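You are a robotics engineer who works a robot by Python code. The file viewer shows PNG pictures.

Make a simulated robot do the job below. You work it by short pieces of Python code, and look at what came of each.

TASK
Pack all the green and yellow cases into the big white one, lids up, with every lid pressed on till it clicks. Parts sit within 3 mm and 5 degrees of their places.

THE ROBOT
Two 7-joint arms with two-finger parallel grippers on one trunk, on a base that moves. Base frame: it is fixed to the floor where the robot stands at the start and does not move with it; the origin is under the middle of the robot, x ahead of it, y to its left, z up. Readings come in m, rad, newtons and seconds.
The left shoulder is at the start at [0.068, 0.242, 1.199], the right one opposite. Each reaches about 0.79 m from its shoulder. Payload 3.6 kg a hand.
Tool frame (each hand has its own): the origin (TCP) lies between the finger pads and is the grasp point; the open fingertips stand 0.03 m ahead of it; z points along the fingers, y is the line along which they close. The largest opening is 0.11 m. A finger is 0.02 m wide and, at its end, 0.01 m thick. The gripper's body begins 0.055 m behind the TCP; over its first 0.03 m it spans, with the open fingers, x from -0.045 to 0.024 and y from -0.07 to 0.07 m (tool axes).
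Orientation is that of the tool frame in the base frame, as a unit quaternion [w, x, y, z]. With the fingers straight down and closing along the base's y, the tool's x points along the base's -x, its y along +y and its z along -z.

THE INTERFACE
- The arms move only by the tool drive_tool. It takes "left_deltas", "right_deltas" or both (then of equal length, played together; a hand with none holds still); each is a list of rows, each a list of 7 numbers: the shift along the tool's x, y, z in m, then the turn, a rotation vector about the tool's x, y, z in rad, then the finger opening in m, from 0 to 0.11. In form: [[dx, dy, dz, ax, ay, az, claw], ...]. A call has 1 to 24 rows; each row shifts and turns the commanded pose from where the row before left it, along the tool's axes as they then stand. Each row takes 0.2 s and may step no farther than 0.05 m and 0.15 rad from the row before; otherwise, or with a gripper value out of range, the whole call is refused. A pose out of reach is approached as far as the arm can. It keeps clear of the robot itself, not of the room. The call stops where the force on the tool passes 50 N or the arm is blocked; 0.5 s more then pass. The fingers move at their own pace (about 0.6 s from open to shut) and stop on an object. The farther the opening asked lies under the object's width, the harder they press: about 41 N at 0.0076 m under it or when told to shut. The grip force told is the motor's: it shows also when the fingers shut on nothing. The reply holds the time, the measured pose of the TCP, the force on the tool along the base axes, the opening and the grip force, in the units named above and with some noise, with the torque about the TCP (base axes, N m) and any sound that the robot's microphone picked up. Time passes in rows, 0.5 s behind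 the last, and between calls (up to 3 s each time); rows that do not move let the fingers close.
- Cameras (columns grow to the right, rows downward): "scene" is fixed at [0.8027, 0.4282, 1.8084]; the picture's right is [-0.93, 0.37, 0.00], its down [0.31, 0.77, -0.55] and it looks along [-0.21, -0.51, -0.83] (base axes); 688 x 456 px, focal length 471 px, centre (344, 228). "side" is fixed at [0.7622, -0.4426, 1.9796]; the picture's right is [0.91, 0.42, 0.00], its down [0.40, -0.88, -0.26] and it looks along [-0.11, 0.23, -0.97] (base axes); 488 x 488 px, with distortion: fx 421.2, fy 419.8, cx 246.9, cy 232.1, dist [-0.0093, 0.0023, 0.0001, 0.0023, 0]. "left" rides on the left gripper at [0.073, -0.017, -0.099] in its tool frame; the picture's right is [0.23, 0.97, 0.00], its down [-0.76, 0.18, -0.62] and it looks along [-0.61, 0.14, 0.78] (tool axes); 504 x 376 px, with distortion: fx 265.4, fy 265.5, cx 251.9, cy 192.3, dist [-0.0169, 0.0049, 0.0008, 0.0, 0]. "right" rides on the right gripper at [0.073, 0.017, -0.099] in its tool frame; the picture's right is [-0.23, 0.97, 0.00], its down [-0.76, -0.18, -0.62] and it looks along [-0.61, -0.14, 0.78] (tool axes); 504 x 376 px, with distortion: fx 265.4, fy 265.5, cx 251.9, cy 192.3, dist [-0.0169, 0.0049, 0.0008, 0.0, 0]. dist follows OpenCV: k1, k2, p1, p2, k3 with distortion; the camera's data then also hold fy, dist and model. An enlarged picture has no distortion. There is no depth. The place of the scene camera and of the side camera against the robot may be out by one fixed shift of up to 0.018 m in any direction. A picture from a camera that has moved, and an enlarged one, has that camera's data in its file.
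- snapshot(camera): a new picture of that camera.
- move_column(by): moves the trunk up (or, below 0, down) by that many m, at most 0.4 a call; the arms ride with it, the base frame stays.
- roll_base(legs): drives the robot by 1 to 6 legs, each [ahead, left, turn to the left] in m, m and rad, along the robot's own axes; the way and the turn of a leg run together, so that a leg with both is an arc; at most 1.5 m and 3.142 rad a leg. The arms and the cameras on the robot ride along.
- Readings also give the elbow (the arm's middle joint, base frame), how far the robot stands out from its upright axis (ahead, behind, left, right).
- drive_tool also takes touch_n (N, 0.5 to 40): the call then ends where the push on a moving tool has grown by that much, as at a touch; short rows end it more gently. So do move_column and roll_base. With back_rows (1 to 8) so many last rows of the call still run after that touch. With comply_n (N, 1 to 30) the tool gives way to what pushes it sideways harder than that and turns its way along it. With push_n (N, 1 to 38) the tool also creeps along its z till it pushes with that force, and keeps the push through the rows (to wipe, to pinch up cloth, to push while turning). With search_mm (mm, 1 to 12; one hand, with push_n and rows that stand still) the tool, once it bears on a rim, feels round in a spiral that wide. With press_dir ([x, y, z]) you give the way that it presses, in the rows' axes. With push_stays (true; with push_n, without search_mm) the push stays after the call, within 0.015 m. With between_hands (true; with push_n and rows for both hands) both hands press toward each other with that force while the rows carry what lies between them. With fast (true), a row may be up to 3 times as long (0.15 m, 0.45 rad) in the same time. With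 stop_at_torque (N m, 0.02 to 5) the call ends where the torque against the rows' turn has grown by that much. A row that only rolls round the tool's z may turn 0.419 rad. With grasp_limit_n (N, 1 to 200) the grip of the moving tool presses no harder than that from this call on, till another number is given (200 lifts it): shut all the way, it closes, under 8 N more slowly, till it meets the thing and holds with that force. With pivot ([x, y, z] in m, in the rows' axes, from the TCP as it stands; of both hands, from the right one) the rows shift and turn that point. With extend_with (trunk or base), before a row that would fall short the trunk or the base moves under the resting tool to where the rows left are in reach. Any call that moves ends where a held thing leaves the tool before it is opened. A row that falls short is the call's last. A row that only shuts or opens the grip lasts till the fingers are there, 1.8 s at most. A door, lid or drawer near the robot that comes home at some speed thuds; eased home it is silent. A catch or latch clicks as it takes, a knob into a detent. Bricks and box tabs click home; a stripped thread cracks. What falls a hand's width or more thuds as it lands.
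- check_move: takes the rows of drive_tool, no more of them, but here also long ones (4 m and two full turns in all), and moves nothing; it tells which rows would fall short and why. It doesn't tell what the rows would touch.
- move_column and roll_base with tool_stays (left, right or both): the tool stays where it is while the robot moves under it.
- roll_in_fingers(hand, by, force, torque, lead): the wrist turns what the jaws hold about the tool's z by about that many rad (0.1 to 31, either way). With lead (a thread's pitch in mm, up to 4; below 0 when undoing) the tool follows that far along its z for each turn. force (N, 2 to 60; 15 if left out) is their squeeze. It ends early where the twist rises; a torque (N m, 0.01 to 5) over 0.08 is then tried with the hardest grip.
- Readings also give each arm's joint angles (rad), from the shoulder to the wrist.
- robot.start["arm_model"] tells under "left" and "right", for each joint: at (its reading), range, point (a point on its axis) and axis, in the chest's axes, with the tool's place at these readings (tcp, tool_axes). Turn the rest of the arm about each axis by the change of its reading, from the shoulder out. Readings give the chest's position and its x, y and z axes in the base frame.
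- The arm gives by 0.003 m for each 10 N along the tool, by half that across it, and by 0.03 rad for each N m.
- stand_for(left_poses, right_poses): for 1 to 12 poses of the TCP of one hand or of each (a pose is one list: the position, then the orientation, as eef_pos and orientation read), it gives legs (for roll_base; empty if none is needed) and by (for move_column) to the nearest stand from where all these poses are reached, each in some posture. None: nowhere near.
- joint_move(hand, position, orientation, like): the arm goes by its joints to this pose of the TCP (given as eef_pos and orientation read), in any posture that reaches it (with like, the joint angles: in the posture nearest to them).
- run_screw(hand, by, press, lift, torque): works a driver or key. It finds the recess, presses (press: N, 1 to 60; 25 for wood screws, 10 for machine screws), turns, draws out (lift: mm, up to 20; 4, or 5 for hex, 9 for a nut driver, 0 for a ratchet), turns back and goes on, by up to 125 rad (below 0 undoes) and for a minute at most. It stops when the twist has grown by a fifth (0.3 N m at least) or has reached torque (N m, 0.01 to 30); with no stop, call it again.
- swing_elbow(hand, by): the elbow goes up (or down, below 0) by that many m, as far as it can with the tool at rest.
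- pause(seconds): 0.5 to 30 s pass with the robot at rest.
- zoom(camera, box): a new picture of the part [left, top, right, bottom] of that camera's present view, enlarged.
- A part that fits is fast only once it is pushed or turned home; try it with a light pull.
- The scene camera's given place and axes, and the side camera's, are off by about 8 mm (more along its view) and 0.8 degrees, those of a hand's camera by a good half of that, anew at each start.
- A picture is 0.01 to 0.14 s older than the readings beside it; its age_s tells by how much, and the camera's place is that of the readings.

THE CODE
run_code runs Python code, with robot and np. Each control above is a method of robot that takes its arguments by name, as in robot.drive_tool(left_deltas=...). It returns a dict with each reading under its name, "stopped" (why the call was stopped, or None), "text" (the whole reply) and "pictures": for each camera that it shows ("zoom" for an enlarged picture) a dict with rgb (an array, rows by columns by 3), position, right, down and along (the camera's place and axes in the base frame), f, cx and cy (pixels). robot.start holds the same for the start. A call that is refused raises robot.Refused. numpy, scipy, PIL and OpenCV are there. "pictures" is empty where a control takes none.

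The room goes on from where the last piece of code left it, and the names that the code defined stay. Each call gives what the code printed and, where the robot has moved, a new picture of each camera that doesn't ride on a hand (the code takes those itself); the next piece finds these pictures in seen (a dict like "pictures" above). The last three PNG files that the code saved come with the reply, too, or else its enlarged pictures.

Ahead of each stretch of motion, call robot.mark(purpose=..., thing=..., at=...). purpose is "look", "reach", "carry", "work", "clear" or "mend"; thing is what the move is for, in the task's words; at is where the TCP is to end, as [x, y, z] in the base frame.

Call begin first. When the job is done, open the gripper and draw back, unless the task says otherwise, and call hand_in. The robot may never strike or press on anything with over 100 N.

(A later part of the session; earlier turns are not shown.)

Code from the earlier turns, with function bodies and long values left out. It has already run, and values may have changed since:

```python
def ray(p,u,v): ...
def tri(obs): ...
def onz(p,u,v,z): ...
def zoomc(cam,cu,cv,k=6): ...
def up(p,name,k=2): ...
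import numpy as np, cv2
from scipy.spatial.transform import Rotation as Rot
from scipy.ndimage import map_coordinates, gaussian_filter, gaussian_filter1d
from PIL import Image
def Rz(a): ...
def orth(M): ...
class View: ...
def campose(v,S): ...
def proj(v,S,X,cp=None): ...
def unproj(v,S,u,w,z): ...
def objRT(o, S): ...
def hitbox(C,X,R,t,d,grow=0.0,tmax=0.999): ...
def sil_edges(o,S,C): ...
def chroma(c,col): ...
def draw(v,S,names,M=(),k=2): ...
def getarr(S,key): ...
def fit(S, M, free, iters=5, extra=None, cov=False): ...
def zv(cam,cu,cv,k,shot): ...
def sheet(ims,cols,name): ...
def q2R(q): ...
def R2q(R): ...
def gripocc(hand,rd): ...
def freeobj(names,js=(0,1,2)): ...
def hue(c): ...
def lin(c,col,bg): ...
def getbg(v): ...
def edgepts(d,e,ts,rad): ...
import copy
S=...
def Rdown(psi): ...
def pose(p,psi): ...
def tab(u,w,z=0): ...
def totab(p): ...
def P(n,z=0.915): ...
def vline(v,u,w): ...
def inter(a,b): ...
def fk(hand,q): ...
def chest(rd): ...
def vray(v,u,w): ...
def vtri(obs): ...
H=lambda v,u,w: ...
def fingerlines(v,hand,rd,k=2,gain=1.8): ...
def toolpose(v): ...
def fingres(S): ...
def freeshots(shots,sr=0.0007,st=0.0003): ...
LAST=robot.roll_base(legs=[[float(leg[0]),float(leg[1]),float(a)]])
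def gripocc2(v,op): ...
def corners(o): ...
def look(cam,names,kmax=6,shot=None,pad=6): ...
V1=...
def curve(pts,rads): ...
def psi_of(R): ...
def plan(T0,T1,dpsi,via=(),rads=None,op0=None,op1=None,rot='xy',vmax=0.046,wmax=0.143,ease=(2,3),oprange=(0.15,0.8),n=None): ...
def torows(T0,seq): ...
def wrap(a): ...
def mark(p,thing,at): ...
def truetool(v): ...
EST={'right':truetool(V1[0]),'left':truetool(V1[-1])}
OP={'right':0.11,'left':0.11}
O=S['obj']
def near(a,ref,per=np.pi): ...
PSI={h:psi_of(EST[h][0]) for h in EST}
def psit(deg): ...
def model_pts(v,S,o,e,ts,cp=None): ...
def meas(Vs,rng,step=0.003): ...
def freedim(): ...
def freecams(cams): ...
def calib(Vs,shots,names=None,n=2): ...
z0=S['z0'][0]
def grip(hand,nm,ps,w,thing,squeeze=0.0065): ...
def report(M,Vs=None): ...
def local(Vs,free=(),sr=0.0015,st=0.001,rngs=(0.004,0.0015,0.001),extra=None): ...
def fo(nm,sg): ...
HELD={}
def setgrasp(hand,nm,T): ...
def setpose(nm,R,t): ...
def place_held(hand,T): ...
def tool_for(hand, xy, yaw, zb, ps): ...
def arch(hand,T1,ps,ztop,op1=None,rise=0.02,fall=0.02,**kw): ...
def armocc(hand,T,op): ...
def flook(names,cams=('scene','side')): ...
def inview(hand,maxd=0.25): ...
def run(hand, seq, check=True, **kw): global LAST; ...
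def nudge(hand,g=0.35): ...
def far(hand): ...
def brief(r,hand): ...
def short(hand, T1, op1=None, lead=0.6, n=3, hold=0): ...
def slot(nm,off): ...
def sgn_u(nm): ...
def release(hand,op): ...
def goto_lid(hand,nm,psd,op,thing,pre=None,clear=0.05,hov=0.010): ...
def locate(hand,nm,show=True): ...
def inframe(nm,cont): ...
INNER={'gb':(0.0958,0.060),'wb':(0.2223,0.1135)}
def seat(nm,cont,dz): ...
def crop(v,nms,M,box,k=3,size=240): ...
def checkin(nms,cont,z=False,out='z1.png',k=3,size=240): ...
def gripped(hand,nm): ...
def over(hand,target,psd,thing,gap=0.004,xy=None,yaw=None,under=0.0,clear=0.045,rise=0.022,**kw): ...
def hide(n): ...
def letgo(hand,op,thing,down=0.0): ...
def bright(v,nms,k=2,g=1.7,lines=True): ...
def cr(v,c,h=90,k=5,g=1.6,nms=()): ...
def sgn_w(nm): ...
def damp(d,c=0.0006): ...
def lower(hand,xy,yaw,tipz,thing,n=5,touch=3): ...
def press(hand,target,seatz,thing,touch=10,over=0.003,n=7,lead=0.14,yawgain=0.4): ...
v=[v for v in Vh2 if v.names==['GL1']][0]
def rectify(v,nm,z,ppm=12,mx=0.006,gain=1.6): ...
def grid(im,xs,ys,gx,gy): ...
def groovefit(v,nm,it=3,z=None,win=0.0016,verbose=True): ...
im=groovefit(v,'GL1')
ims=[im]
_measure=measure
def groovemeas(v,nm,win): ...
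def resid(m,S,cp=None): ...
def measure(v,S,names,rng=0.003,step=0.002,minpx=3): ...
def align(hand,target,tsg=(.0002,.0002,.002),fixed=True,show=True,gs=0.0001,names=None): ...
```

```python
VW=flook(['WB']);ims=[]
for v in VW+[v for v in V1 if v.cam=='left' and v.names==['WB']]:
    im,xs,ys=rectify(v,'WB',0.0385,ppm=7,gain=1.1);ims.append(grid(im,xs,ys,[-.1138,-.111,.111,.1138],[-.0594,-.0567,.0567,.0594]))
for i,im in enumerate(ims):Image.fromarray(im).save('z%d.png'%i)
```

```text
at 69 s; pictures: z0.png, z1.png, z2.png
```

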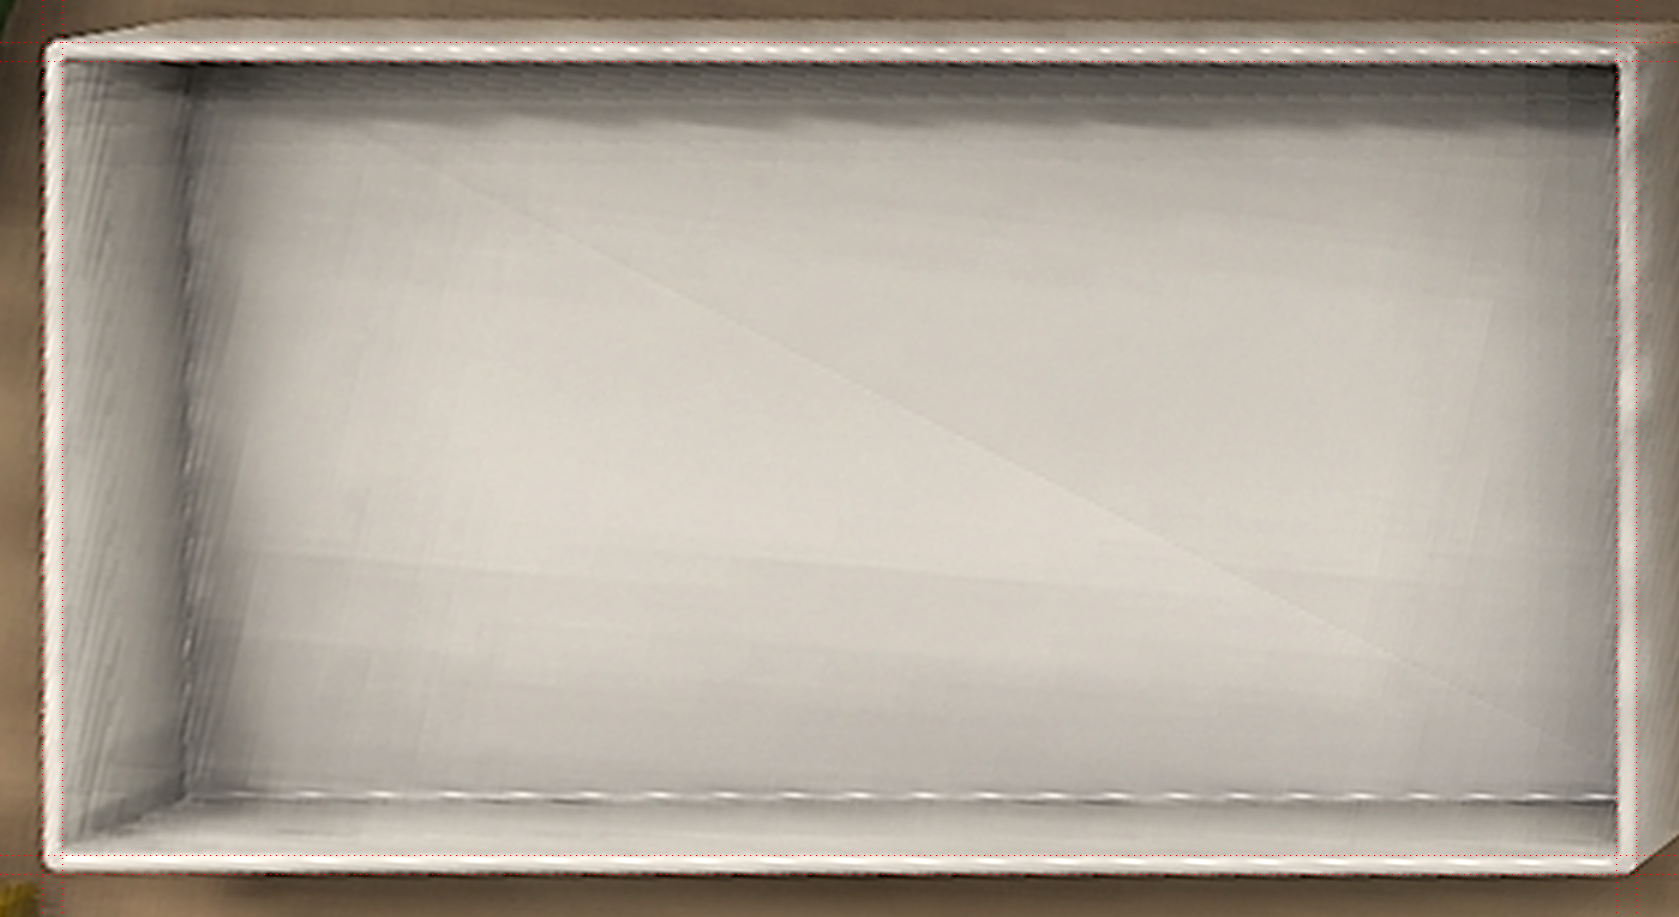

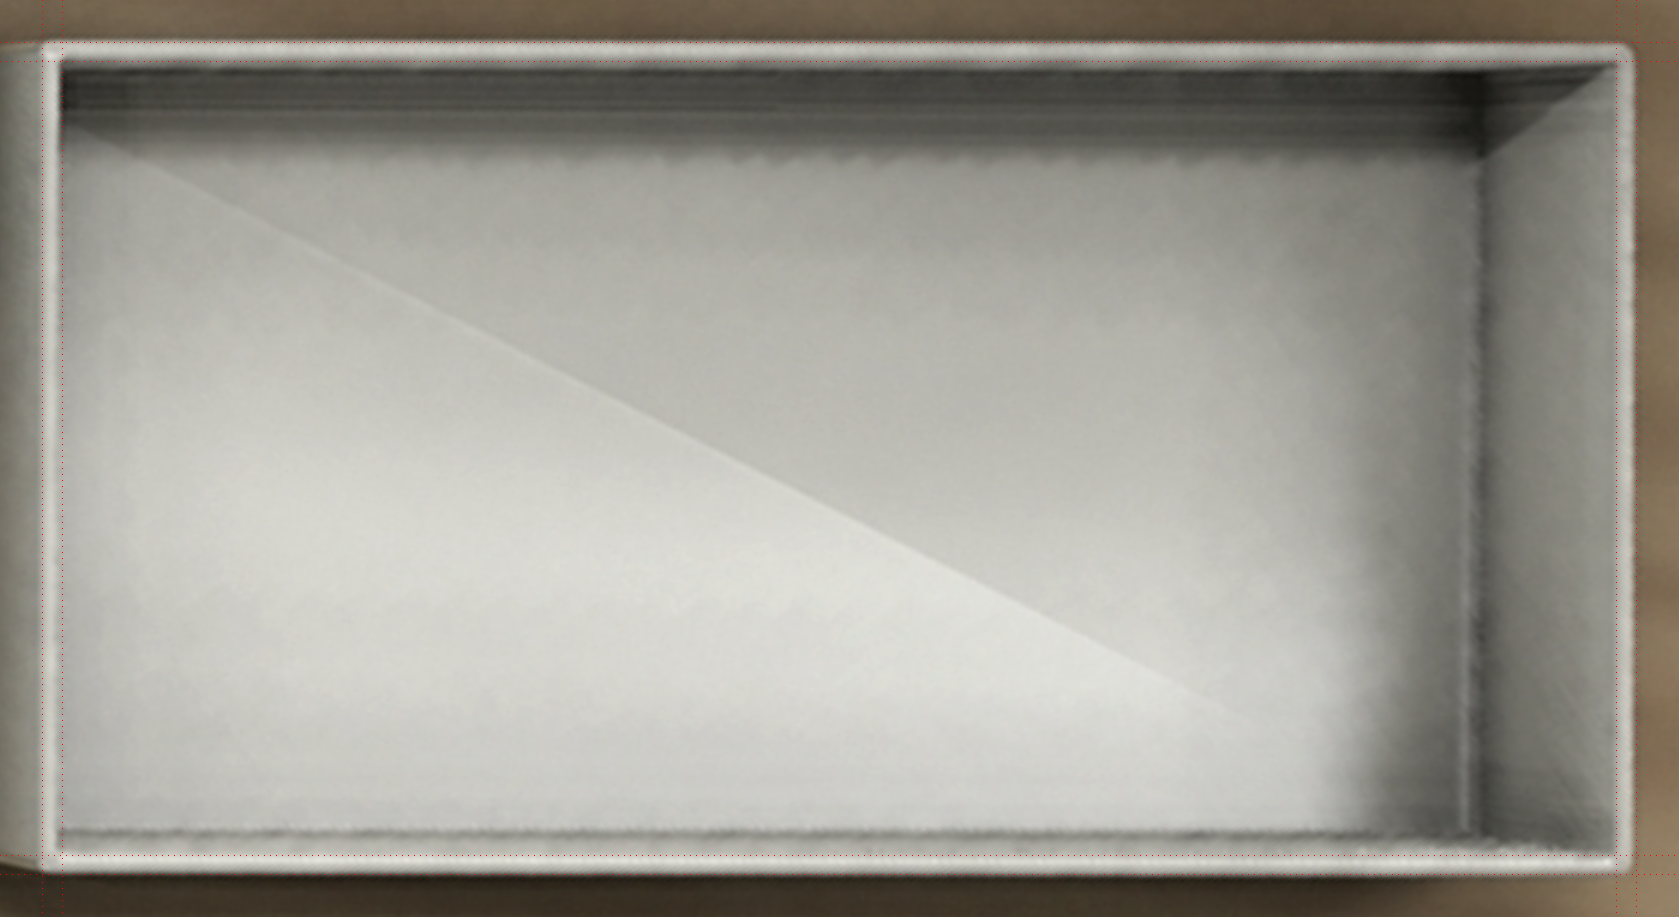

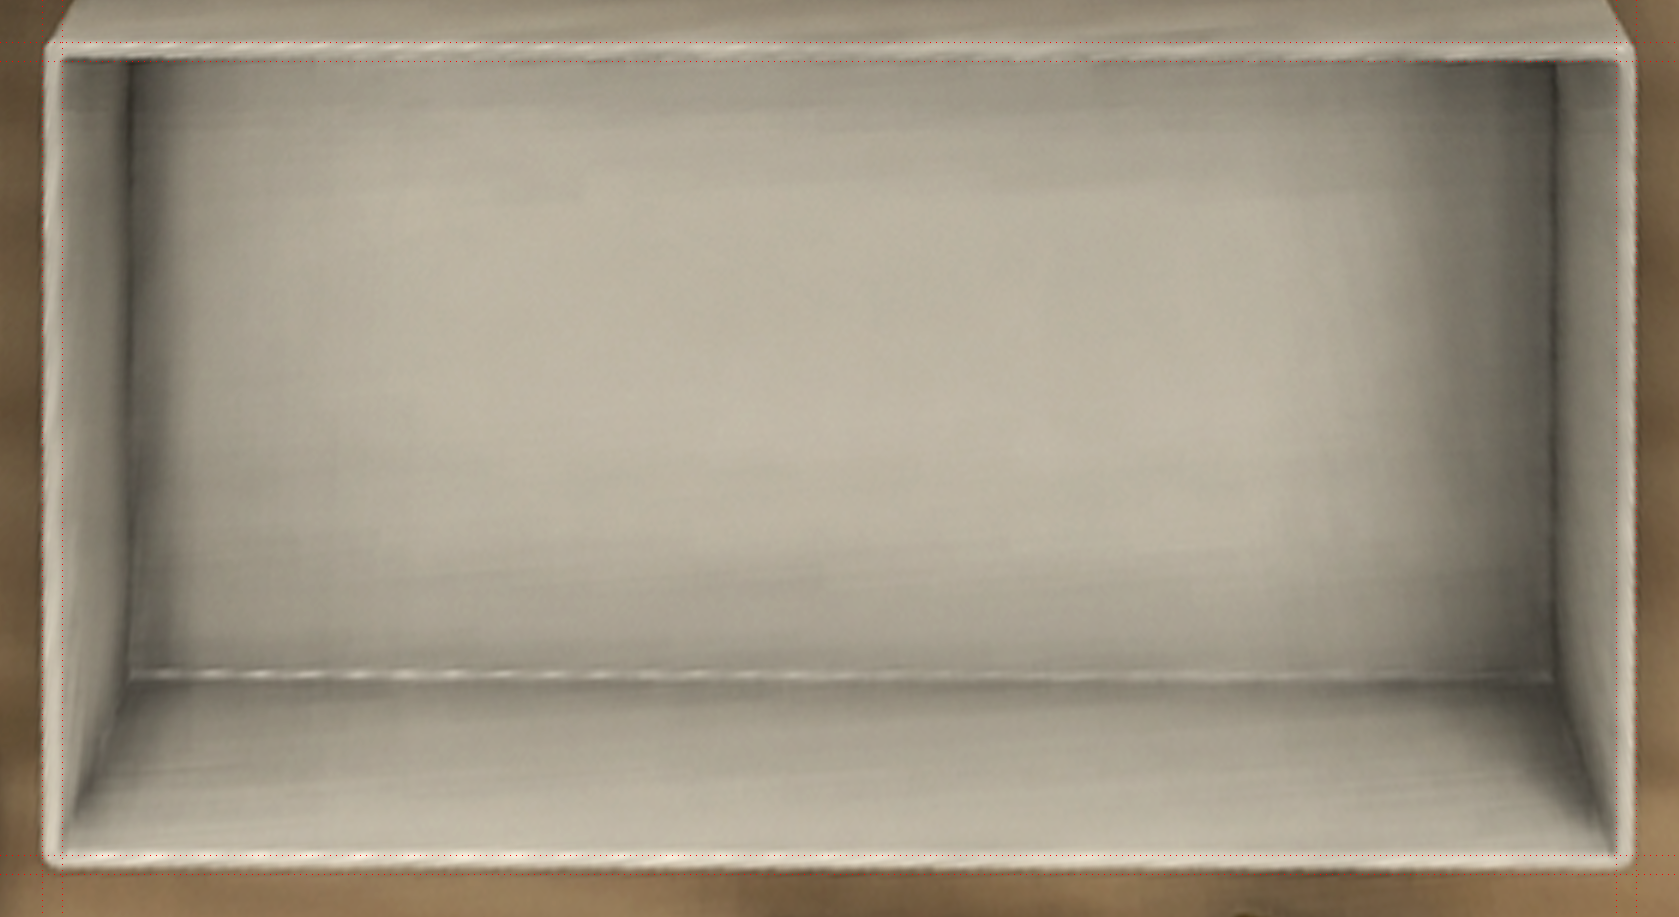

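```python
hide('GB1')
# the arm still presses with 8 N: the commanded pose lies about 3 mm lower than the tool
far('right');o=O['WB']
T1,ps=tool_for('right',o['p'][:2],o['p'][2]+np.pi/2,z0+0.0393+0.009+0.003,psit(-172))
seq=arch('right',T1,ps,T1[1][2]+0.036,rise=0.03,fall=0.018,ease=(3,4),vmax=0.047);print(len(seq))
print(robot.check_move(right_deltas=torows(EST['right'],seq[:23]+[(T1[0],T1[1]-[0,0,0.042],OP['right'])]))['text'])
```

```text
20
every row is in reach
at 69 s; pictures: scene, side
```

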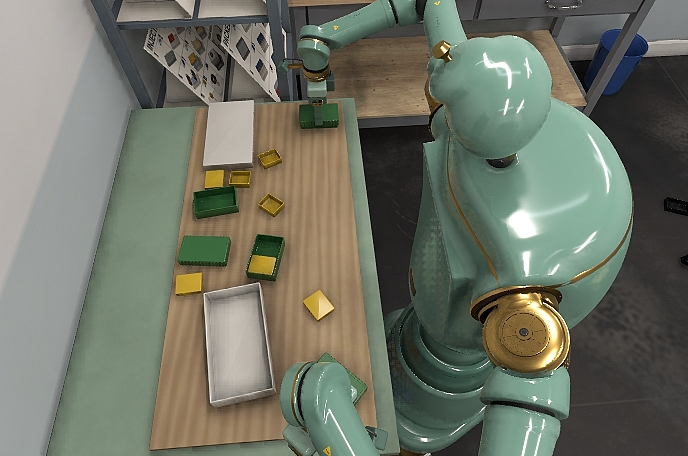

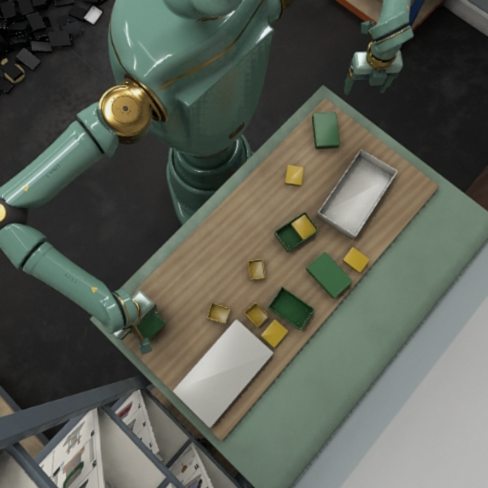

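```python
R,t=EST['right'];mark('carry','green case',T1[1])
run('right',[(R,t+[0,0,0.005],OP['right']),(R,t+[0,0,0.013],OP['right']),(R,t+[0,0,0.019],OP['right'])])
a=zoomc('scene',319,112);up(a,'z0.png')
```

```text
t 70.3 right pos [0.4992, -0.5064, 0.9401] read-est mm [-1.9  0.6 -0.2] deg [-0.26 -0.18  0.25] F [0.2, -1.2, -0.4] T [-0.02, 0.01, 0.02] open 0.069 grip 40.5
   q [1.433, 1.724, -1.55, 1.873, -2.072, 1.571, -0.297] elbow(tab) [ 0.349 -0.34   1.204] chest [0.4047, 0.0971, 1.2009] stopped None
at 70 s; pictures: scene, side, z0.png
```

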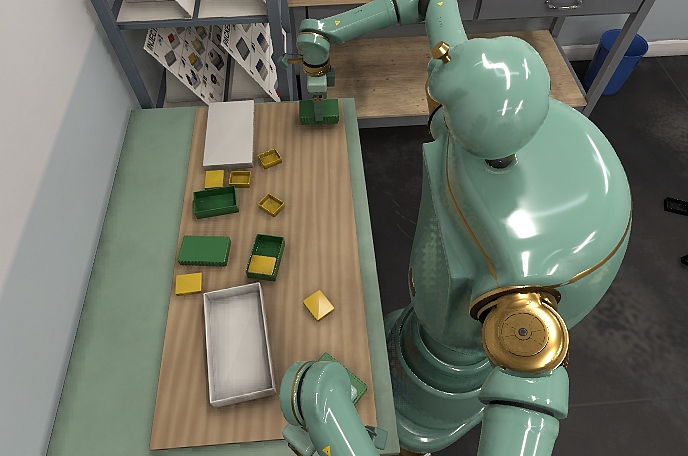

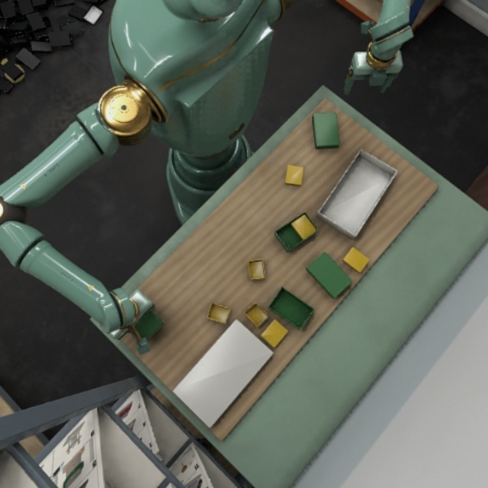

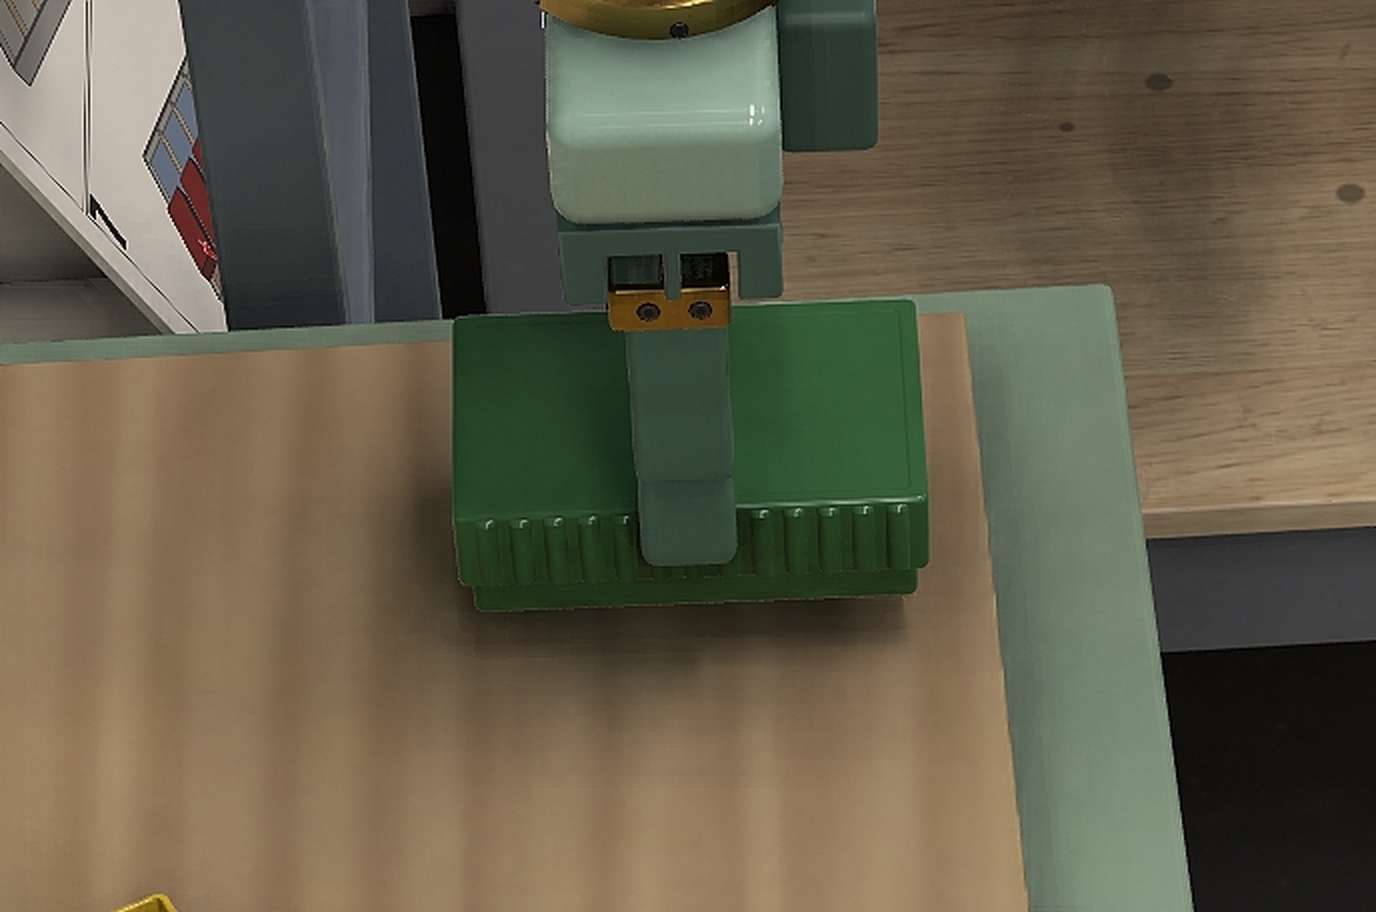

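```python
seq=arch('right',T1,ps,T1[1][2]+0.036,rise=0.012,fall=0.018,ease=(3,4),vmax=0.047);print(len(seq))
run('right',seq);PSI['right']=ps
Vs,M=align('right','WB');nudge('right')
```

```text
20
t 74.8 right pos [0.8788, 0.0389, 0.967] read-est mm [ 0.1 -0.5 -1.3] deg [ 0.   -0.26 -0.21] F [-0.2, -0.1, -1.0] T [0.03, -0.01, -0.01] open 0.069 grip 40.5
   q [1.557, -0.202, -1.473, 0.932, -2.393, 1.932, 0.347] elbow(tab) [0.67  0.058 1.163] chest [0.4036, 0.0966, 1.2021] stopped None
right GL1x-z+:0.03/4 GL1x+z+:0.03/5 GL1y-z+:0.13/8 GL1y+z+:0.02/8 GB3y-z-:0.16/14 GB3y+z+:0.05/26 GB3x+z-:0.01/15 GB3x+y+:-0.01/12 YL5y-z-:-0.02/5 YL6y+z+:-0.03/10 YL6x+z+:-0.00/21 WBy+z+:0.13/4 WBx-z+:0.06/30 WBx+z+:-0.01/30
scene GL1y+z+:-0.01/2 WBy-z+:0.06/15 WBy+z-:-0.20/31 WBx+z-:0.02/28 WBx-y+:-0.03/19 WBx+y-:-0.19/19
side WBy-z+:0.18/25 WBy+z+:0.13/10 WBx-z-:-1.49/26 WBx-y-:-0.26/17 WBx-y+:-0.11/15
fit 0.082 sd [0.79 1.06 0.93 0.32 0.23 0.17] shot [-1.23  0.37 -0.41 -1.34 -0.26 -0.07] tie [ 0.4 -0.9 -0.   0.1 -0.2  0.1]
true-est mm [-0.31 -0.41 -1.45] deg [ 0.02  0.02 -0.27]
grasp GL1 [-0.67 -0.1  46.08] yaw/tilt deg [0.02 0.11 0.12]
held in target frame mm [-0.51  0.19 49.85] yaw -0.19 tilt [0.   0.04]
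true-cmd mm [-0.31 -0.41 -1.45] deg [ 0.02  0.02 -0.27]
at 75 s; pictures: scene, side, z0.png, z1.png, z2.png
```

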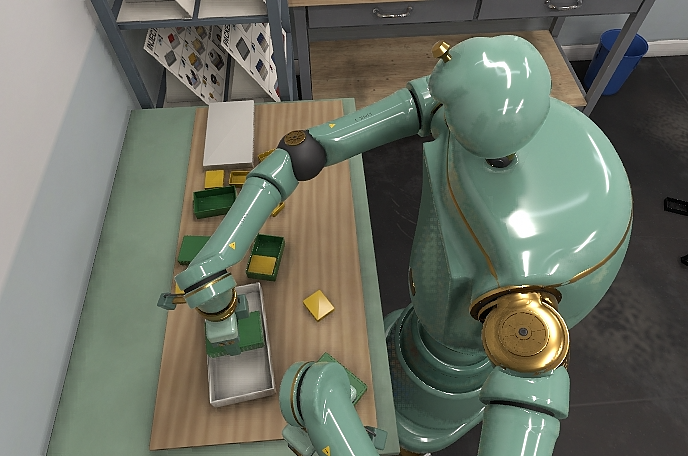

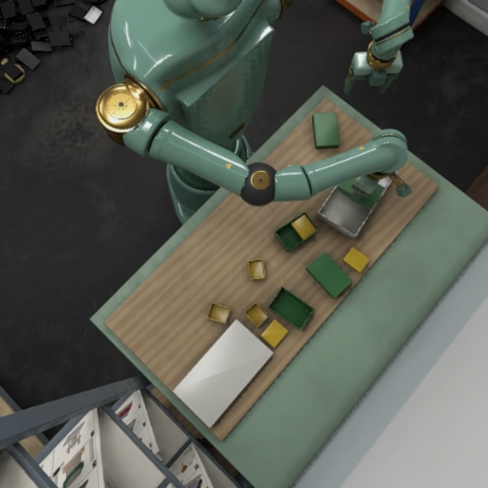

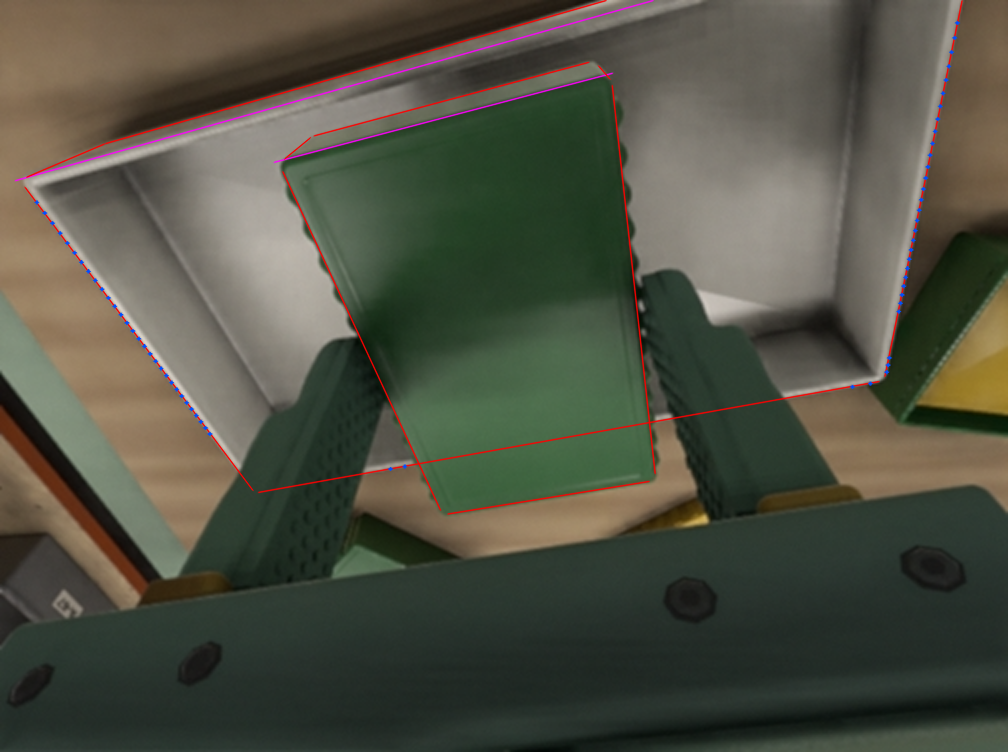

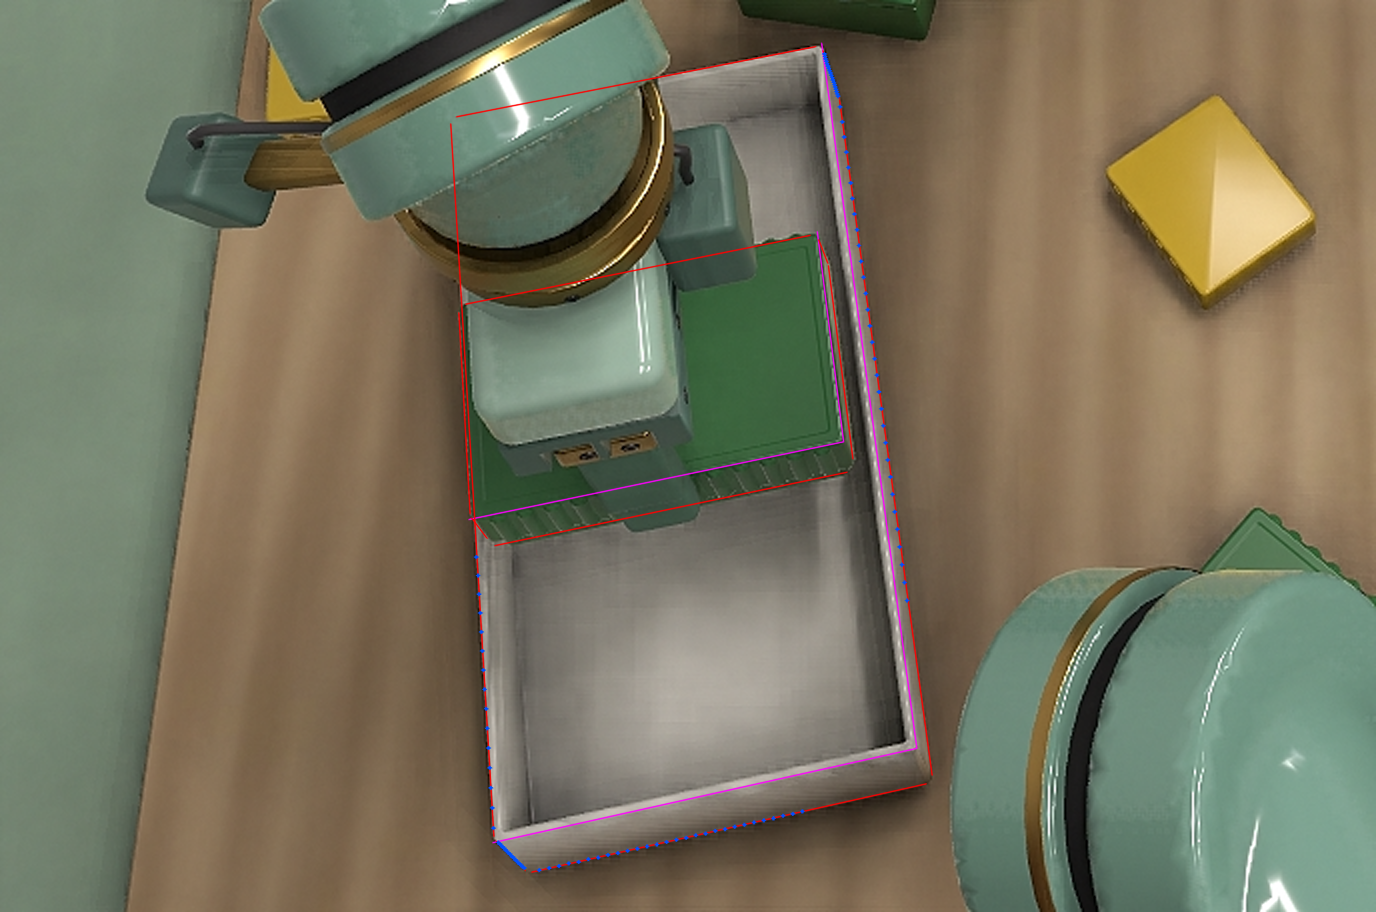

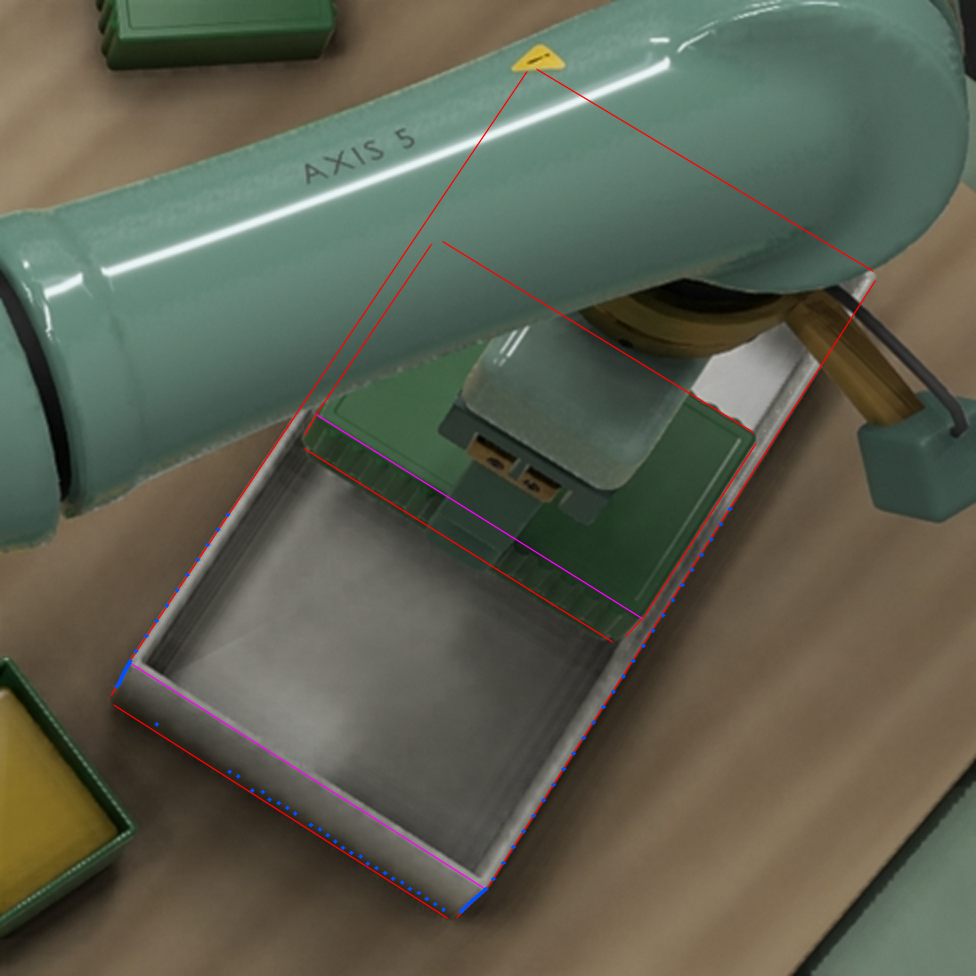

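```python
r=lower('right',O['WB']['p'][:2],O['WB']['p'][2]+np.pi/2,z0+0.0116+0.01608-0.0012,'green case',n=10,touch=3)
Vs,M=align('right','WB',tsg=(.0005,.0005,.004))
```

```text
t 77.1 right pos [0.8806, 0.0378, 0.9288] read-est mm [ 2.1 -1.4  1.3] deg [-0.01 -0.17  0.3 ] F [0.4, 0.1, 0.3] T [-0.01, -0.02, 0.03] open 0.069 grip 40.6
   q [1.489, -0.216, -1.494, 0.883, -2.405, 1.854, 0.351] elbow(tab) [0.664 0.066 1.136] chest [0.4034, 0.0966, 1.2021] stopped None
right GL1x-z+:0.06/5 GL1x+z+:0.05/5 GL1y-z+:0.10/8 GL1y+z+:0.06/8 GB3x+z-:0.02/2 WBy-z-:-0.04/23 WBy+z+:0.16/20 WBx-z+:-0.01/15 WBx+z+:-0.04/21 WBx+y-:-0.10/4
scene GL1x-z+:-0.11/5 GL1y+z+:-0.00/2 WBy-z+:0.15/16 WBy+z-:-0.25/30 WBx+z-:-0.11/28 WBx-y+:-0.08/3 WBx+y-:-0.14/19
side GL1x+z+:0.08/3 WBy-z+:0.10/21 WBy+z+:0.11/8 WBx-z-:-1.28/25 WBx-y-:-0.23/19 WBx-y+:-0.12/15
fit 0.123 sd [1.   1.35 1.19 0.2  0.24 0.16] shot [-0.56 -0.51 -0.83 -1.11 -0.12 -1.03] tie [ 0.2 -0.3 -0.3  0.1  0.  -0.2]
true-est mm [ 0.56 -0.23  1.64] deg [-0.06 -0.19  0.46]
grasp GL1 [-0.65 -0.06 46.11] yaw/tilt deg [0.01 0.11 0.11]
held in target frame mm [-0.66 -0.71 12.  ] yaw 0.37 tilt [-0.04 -0.16]
at 77 s; pictures: scene, side, z0.png, z1.png, z2.png
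```

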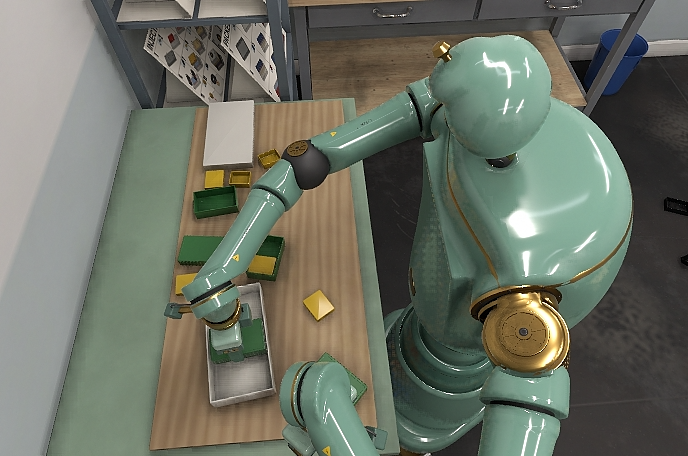

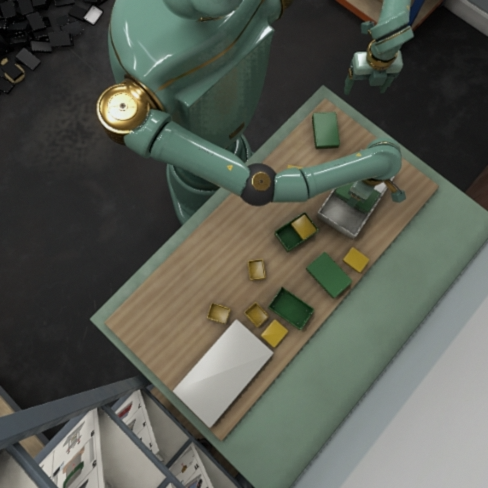

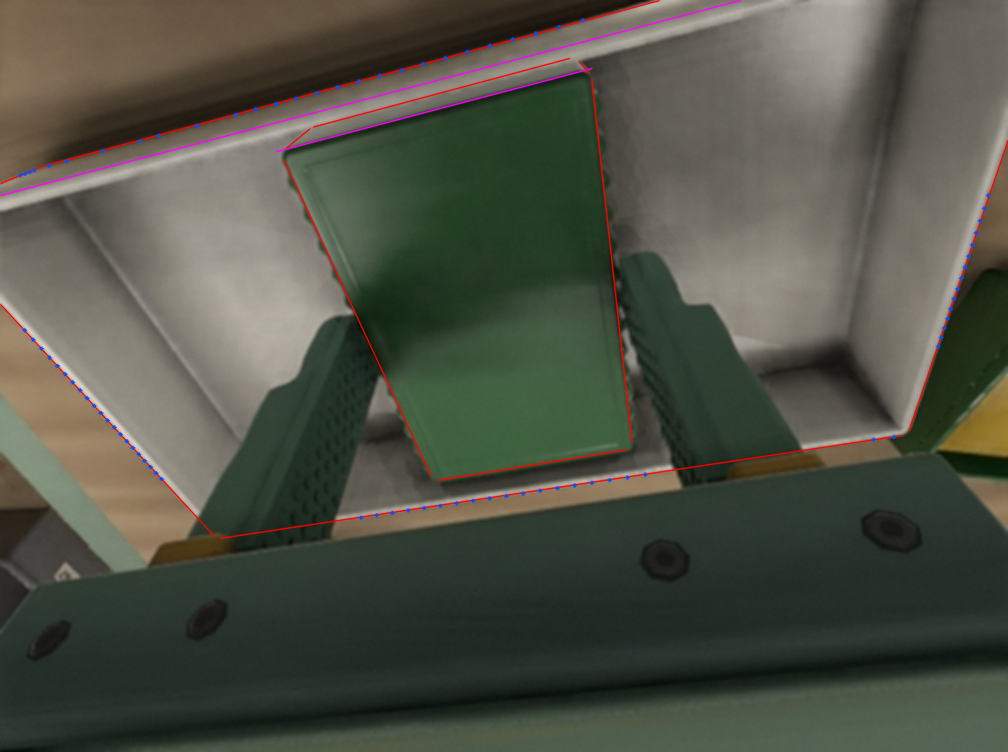

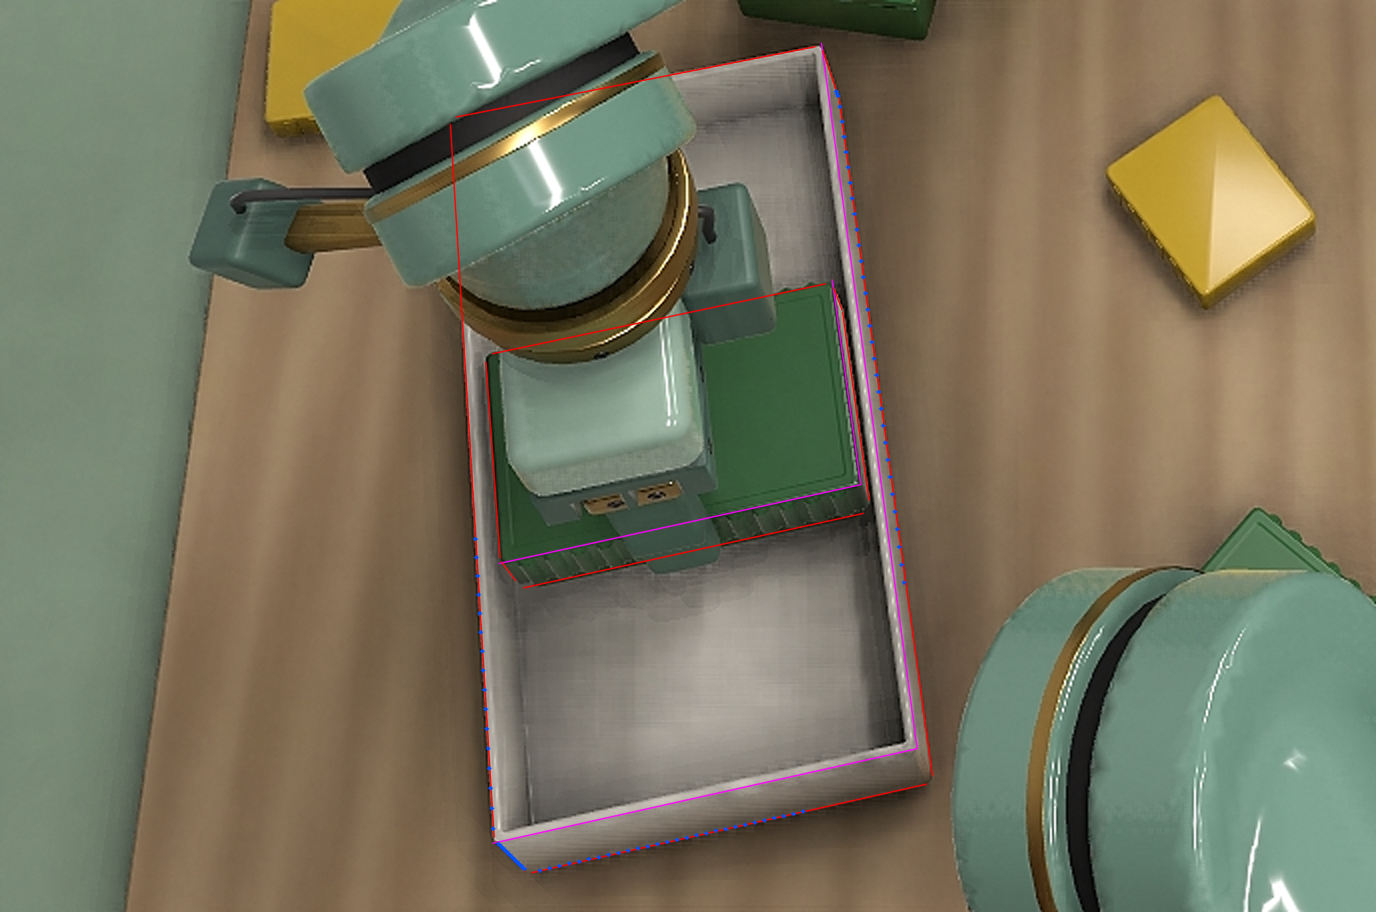

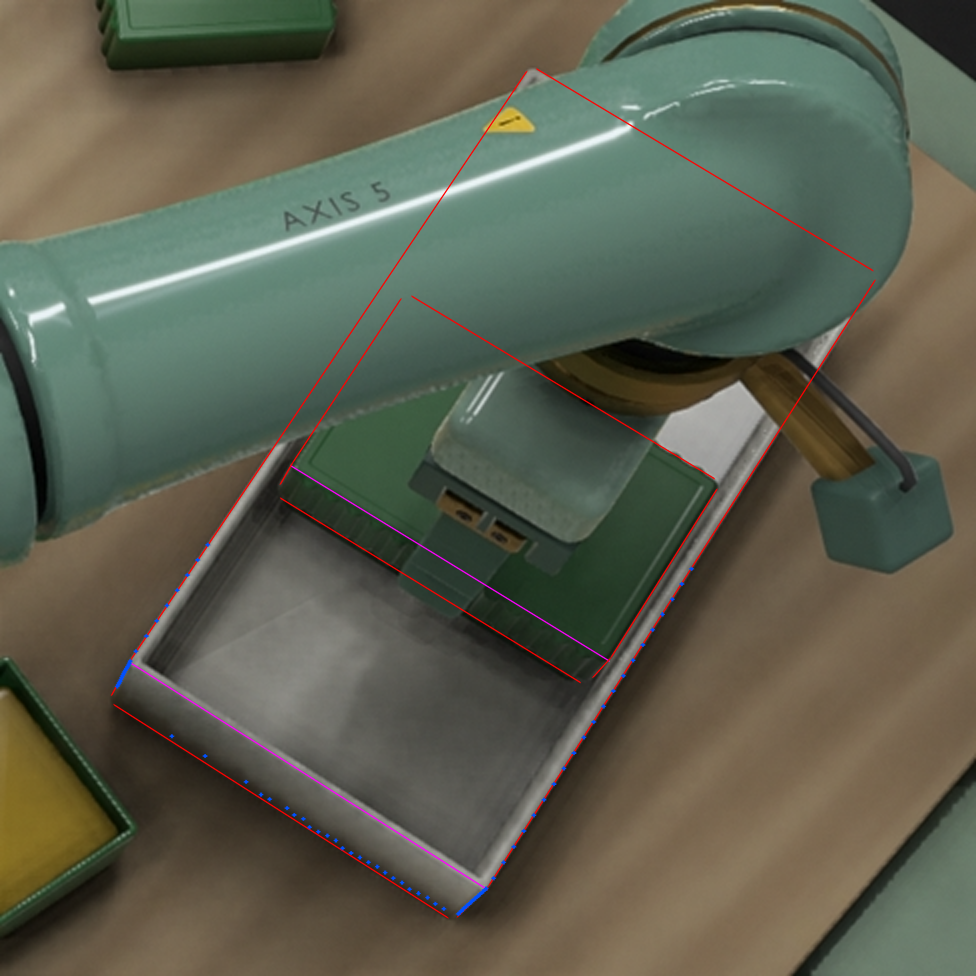

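```python
letgo('right',0.080,'green case');seat('GL1','WB',0.0118)
for q4 in[0.035,0.1,0.2,0.3,0.45,0.6]:
    q=np.array(LAST['right_joint angles']);q[3]=q4;_,_,pts,_=fk('right',q);print(q4,np.linalg.norm(pts[5]-pts[1]))
Rc,tc=chest(LAST);sh=Rc@pts[1]+tc;print(sh,np.linalg.norm(np.r_[O['YL4']['p'][:2],0.909+0.19]-sh))
far('right');o=O['YL4'];ps=near(o['p'][2],psit(-176));tg=np.array([*o['p'][:2],z0+0.0144+0.01+0.03])
seq=arch('right',(Rdown(ps),tg),ps,z0+0.03+0.062,op1=0.06,rise=0.022,fall=0.025)
print(len(seq),robot.check_move(right_deltas=torows(EST['right'],seq+[(Rdown(ps),tg-[0,0,0.019],0.06)]))['text'])
```

```text
t 77.7 right pos [0.8798, 0.0385, 0.9282] read-est mm [ 0.8 -0.4 -0.9] deg [ 0.06  0.02 -0.17] F [0.16, 0.11, 0.2] T [-0.02, -0.01, 0.03] open 0.0799 grip 0.0
   q [1.487, -0.216, -1.496, 0.885, -2.407, 1.854, 0.353] elbow(tab) [0.664 0.066 1.136] chest [0.4033, 0.0965, 1.2021] stopped None
0.035 0.600982387127201
0.1 0.6022197607975692
0.2 0.6028831471930635
0.3 0.602042001916859
0.45 0.5979649399804214
0.6 0.5905313521993091
[ 0.3447 -0.1387  1.1997] 0.6083798807427317
8 right hand would fall short: row 9 (row 9: the arm is stretched; short by 0.019 m and 0.0 rad; the last pose is in reach with the trunk moved by -0.15 m; with extend_with the robot looks for a place from which the rows are in reach)
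at 78 s; pictures: scene, side
```

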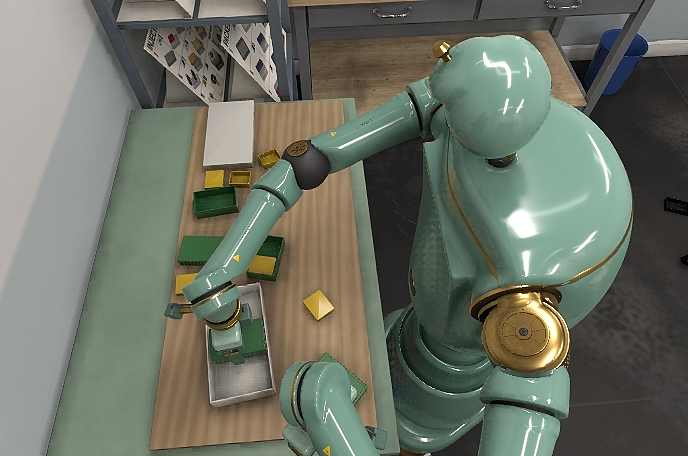

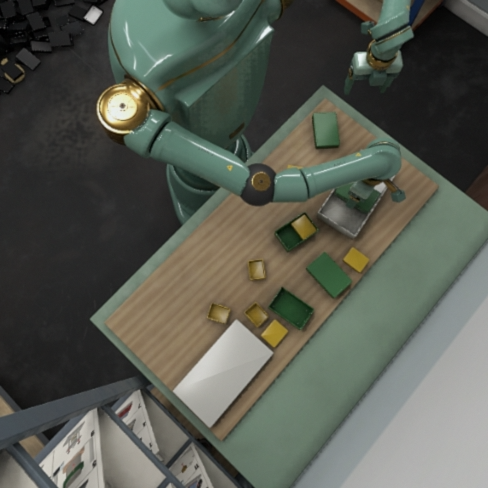

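```python
def Rlean(ps,phi): return Rdown(ps)@Rot.from_rotvec([0,phi,0]).as_matrix()
def goto_lid(hand,nm,psd,op,thing,clear=0.05,hov=0.010,phi=0,rise=0.012):
    o=O[nm];ps=near(o['p'][2],psit(psd),np.pi/2);R1=Rlean(ps,phi)
    tg=np.array([*o['p'][:2],z0+S['dim'][o['t']][2]+hov])-R1[:,2]*0.03
    far(hand);zt=max(z0+0.03+clear+0.012,EST[hand][1][2]+0.03,tg[2]+0.035)
    seq=arch(hand,(R1,tg),ps,zt,op1=op,rise=rise,fall=0.02)
    print(len(seq),robot.check_move(**{hand+'_deltas':torows(EST[hand],seq+[(R1,tg-[0,0,hov+0.007],op)])})['text'])
    mark('reach',thing,tg);r=run(hand,seq);PSI[hand]=ps;return r
def grip(hand,nm,w,thing,squeeze=0.0065,phi=0,depth=0.0056):
    o=O[nm];R,t=EST[hand];ps=near(o['p'][2],PSI[hand],np.pi/2)
    R1=Rz(0.6*wrap(ps-psi_of(R)))@R;tip=t+R[:,2]*0.03
    tg=np.r_[tip[:2]+damp(o['p'][:2]-tip[:2]),z0+S['dim'][o['t']][2]-depth]-R1[:,2]*0.03
    seq=plan(EST[hand],(R1,tg),0,op0=OP[hand],op1=OP[hand],rot='all',vmax=0.02,ease=(1,2))
    seq+=[(R1,tg,w+0.004),(R1,tg,w-0.002),(R1,tg,w-squeeze)]
    mark('reach',thing,tg);r=run(hand,seq);PSI[hand]=ps;return r
goto_lid('right','YL4',-176,0.059,'yellow lid',phi=np.radians(6),rise=0.022)
Vh,M=locate('right','YL4');nudge('right')
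checkin(['GL1'],'WB',k=2,size=420)
```

```text
8 every row is in reach
t 79.7 right pos [0.9437, -0.1323, 0.9235] read-est mm [ 2.1  0.2 -1.7] deg [-0.28  0.03 -0.05] F [-0.3, -0.3, -0.1] T [0.02, 0.02, -0.01] open 0.0593 grip 0.1
   q [1.513, -0.014, -1.473, 0.682, -2.344, 1.681, 0.12] elbow(tab) [0.676 0.    1.146] chest [0.4033, 0.0963, 1.2021] stopped None
GL2x-z+:-0.04/5 GL2y-z+:-0.08/1 GL2y+z+:0.12/5 YL4y-z+:0.04/27 YL4y+z+:0.07/19 YL4x-z-:0.28/22 YL4x+z+:0.08/22 WBy-z-:-0.02/3
fit 0.094 sd [1.17 1.39 0.99 0.24 0.27 0.21] shot [-2.37  0.96 -0.95 -1.8   0.49 -0.47]
true-cmd mm [ 1.2  -1.68 -1.43] deg [-0.29  0.11 -0.12]
GL1y-z+:0.28/12 GL1y+z-:0.79/12 GL1x-z-:-1.79/12 GL1x+z+:0.08/33 GL1x-y-:-0.83/11 GL1x+y+:-0.31/11 GL1x-z+:0.02/5 GL1x+z+:0.00/5 GL1y-z+:0.00/8 GL1y+z+:-0.08/8 WBy-z+:-0.04/40 WBy+z-:-0.26/31 WBx-z+:0.01/40 WBx+z-:0.06/28 WBx-y+:-0.08/19 WBx+y-:-0.06/19 GL1y+z+:0.16/12 GL1x-z+:0.27/33 GL1x+z+:-0.25/5 GL1x-y-:-0.79/11 GL1x-z+:-0.08/5 GL1y-z+:0.17/1 GL1y+z+:0.11/8 WBy-z+:0.03/17 WBy+z+:0.09/28 WBx+z+:-0.01/40
GL1 in WB [-0.61 -0.29 11.8 ] yaw 0.44 tilt [0. 0.]
[0.09 0.12 1.25 0.06 0.06 1.89]
at 80 s; pictures: scene, side, z0.png, z1.png
```

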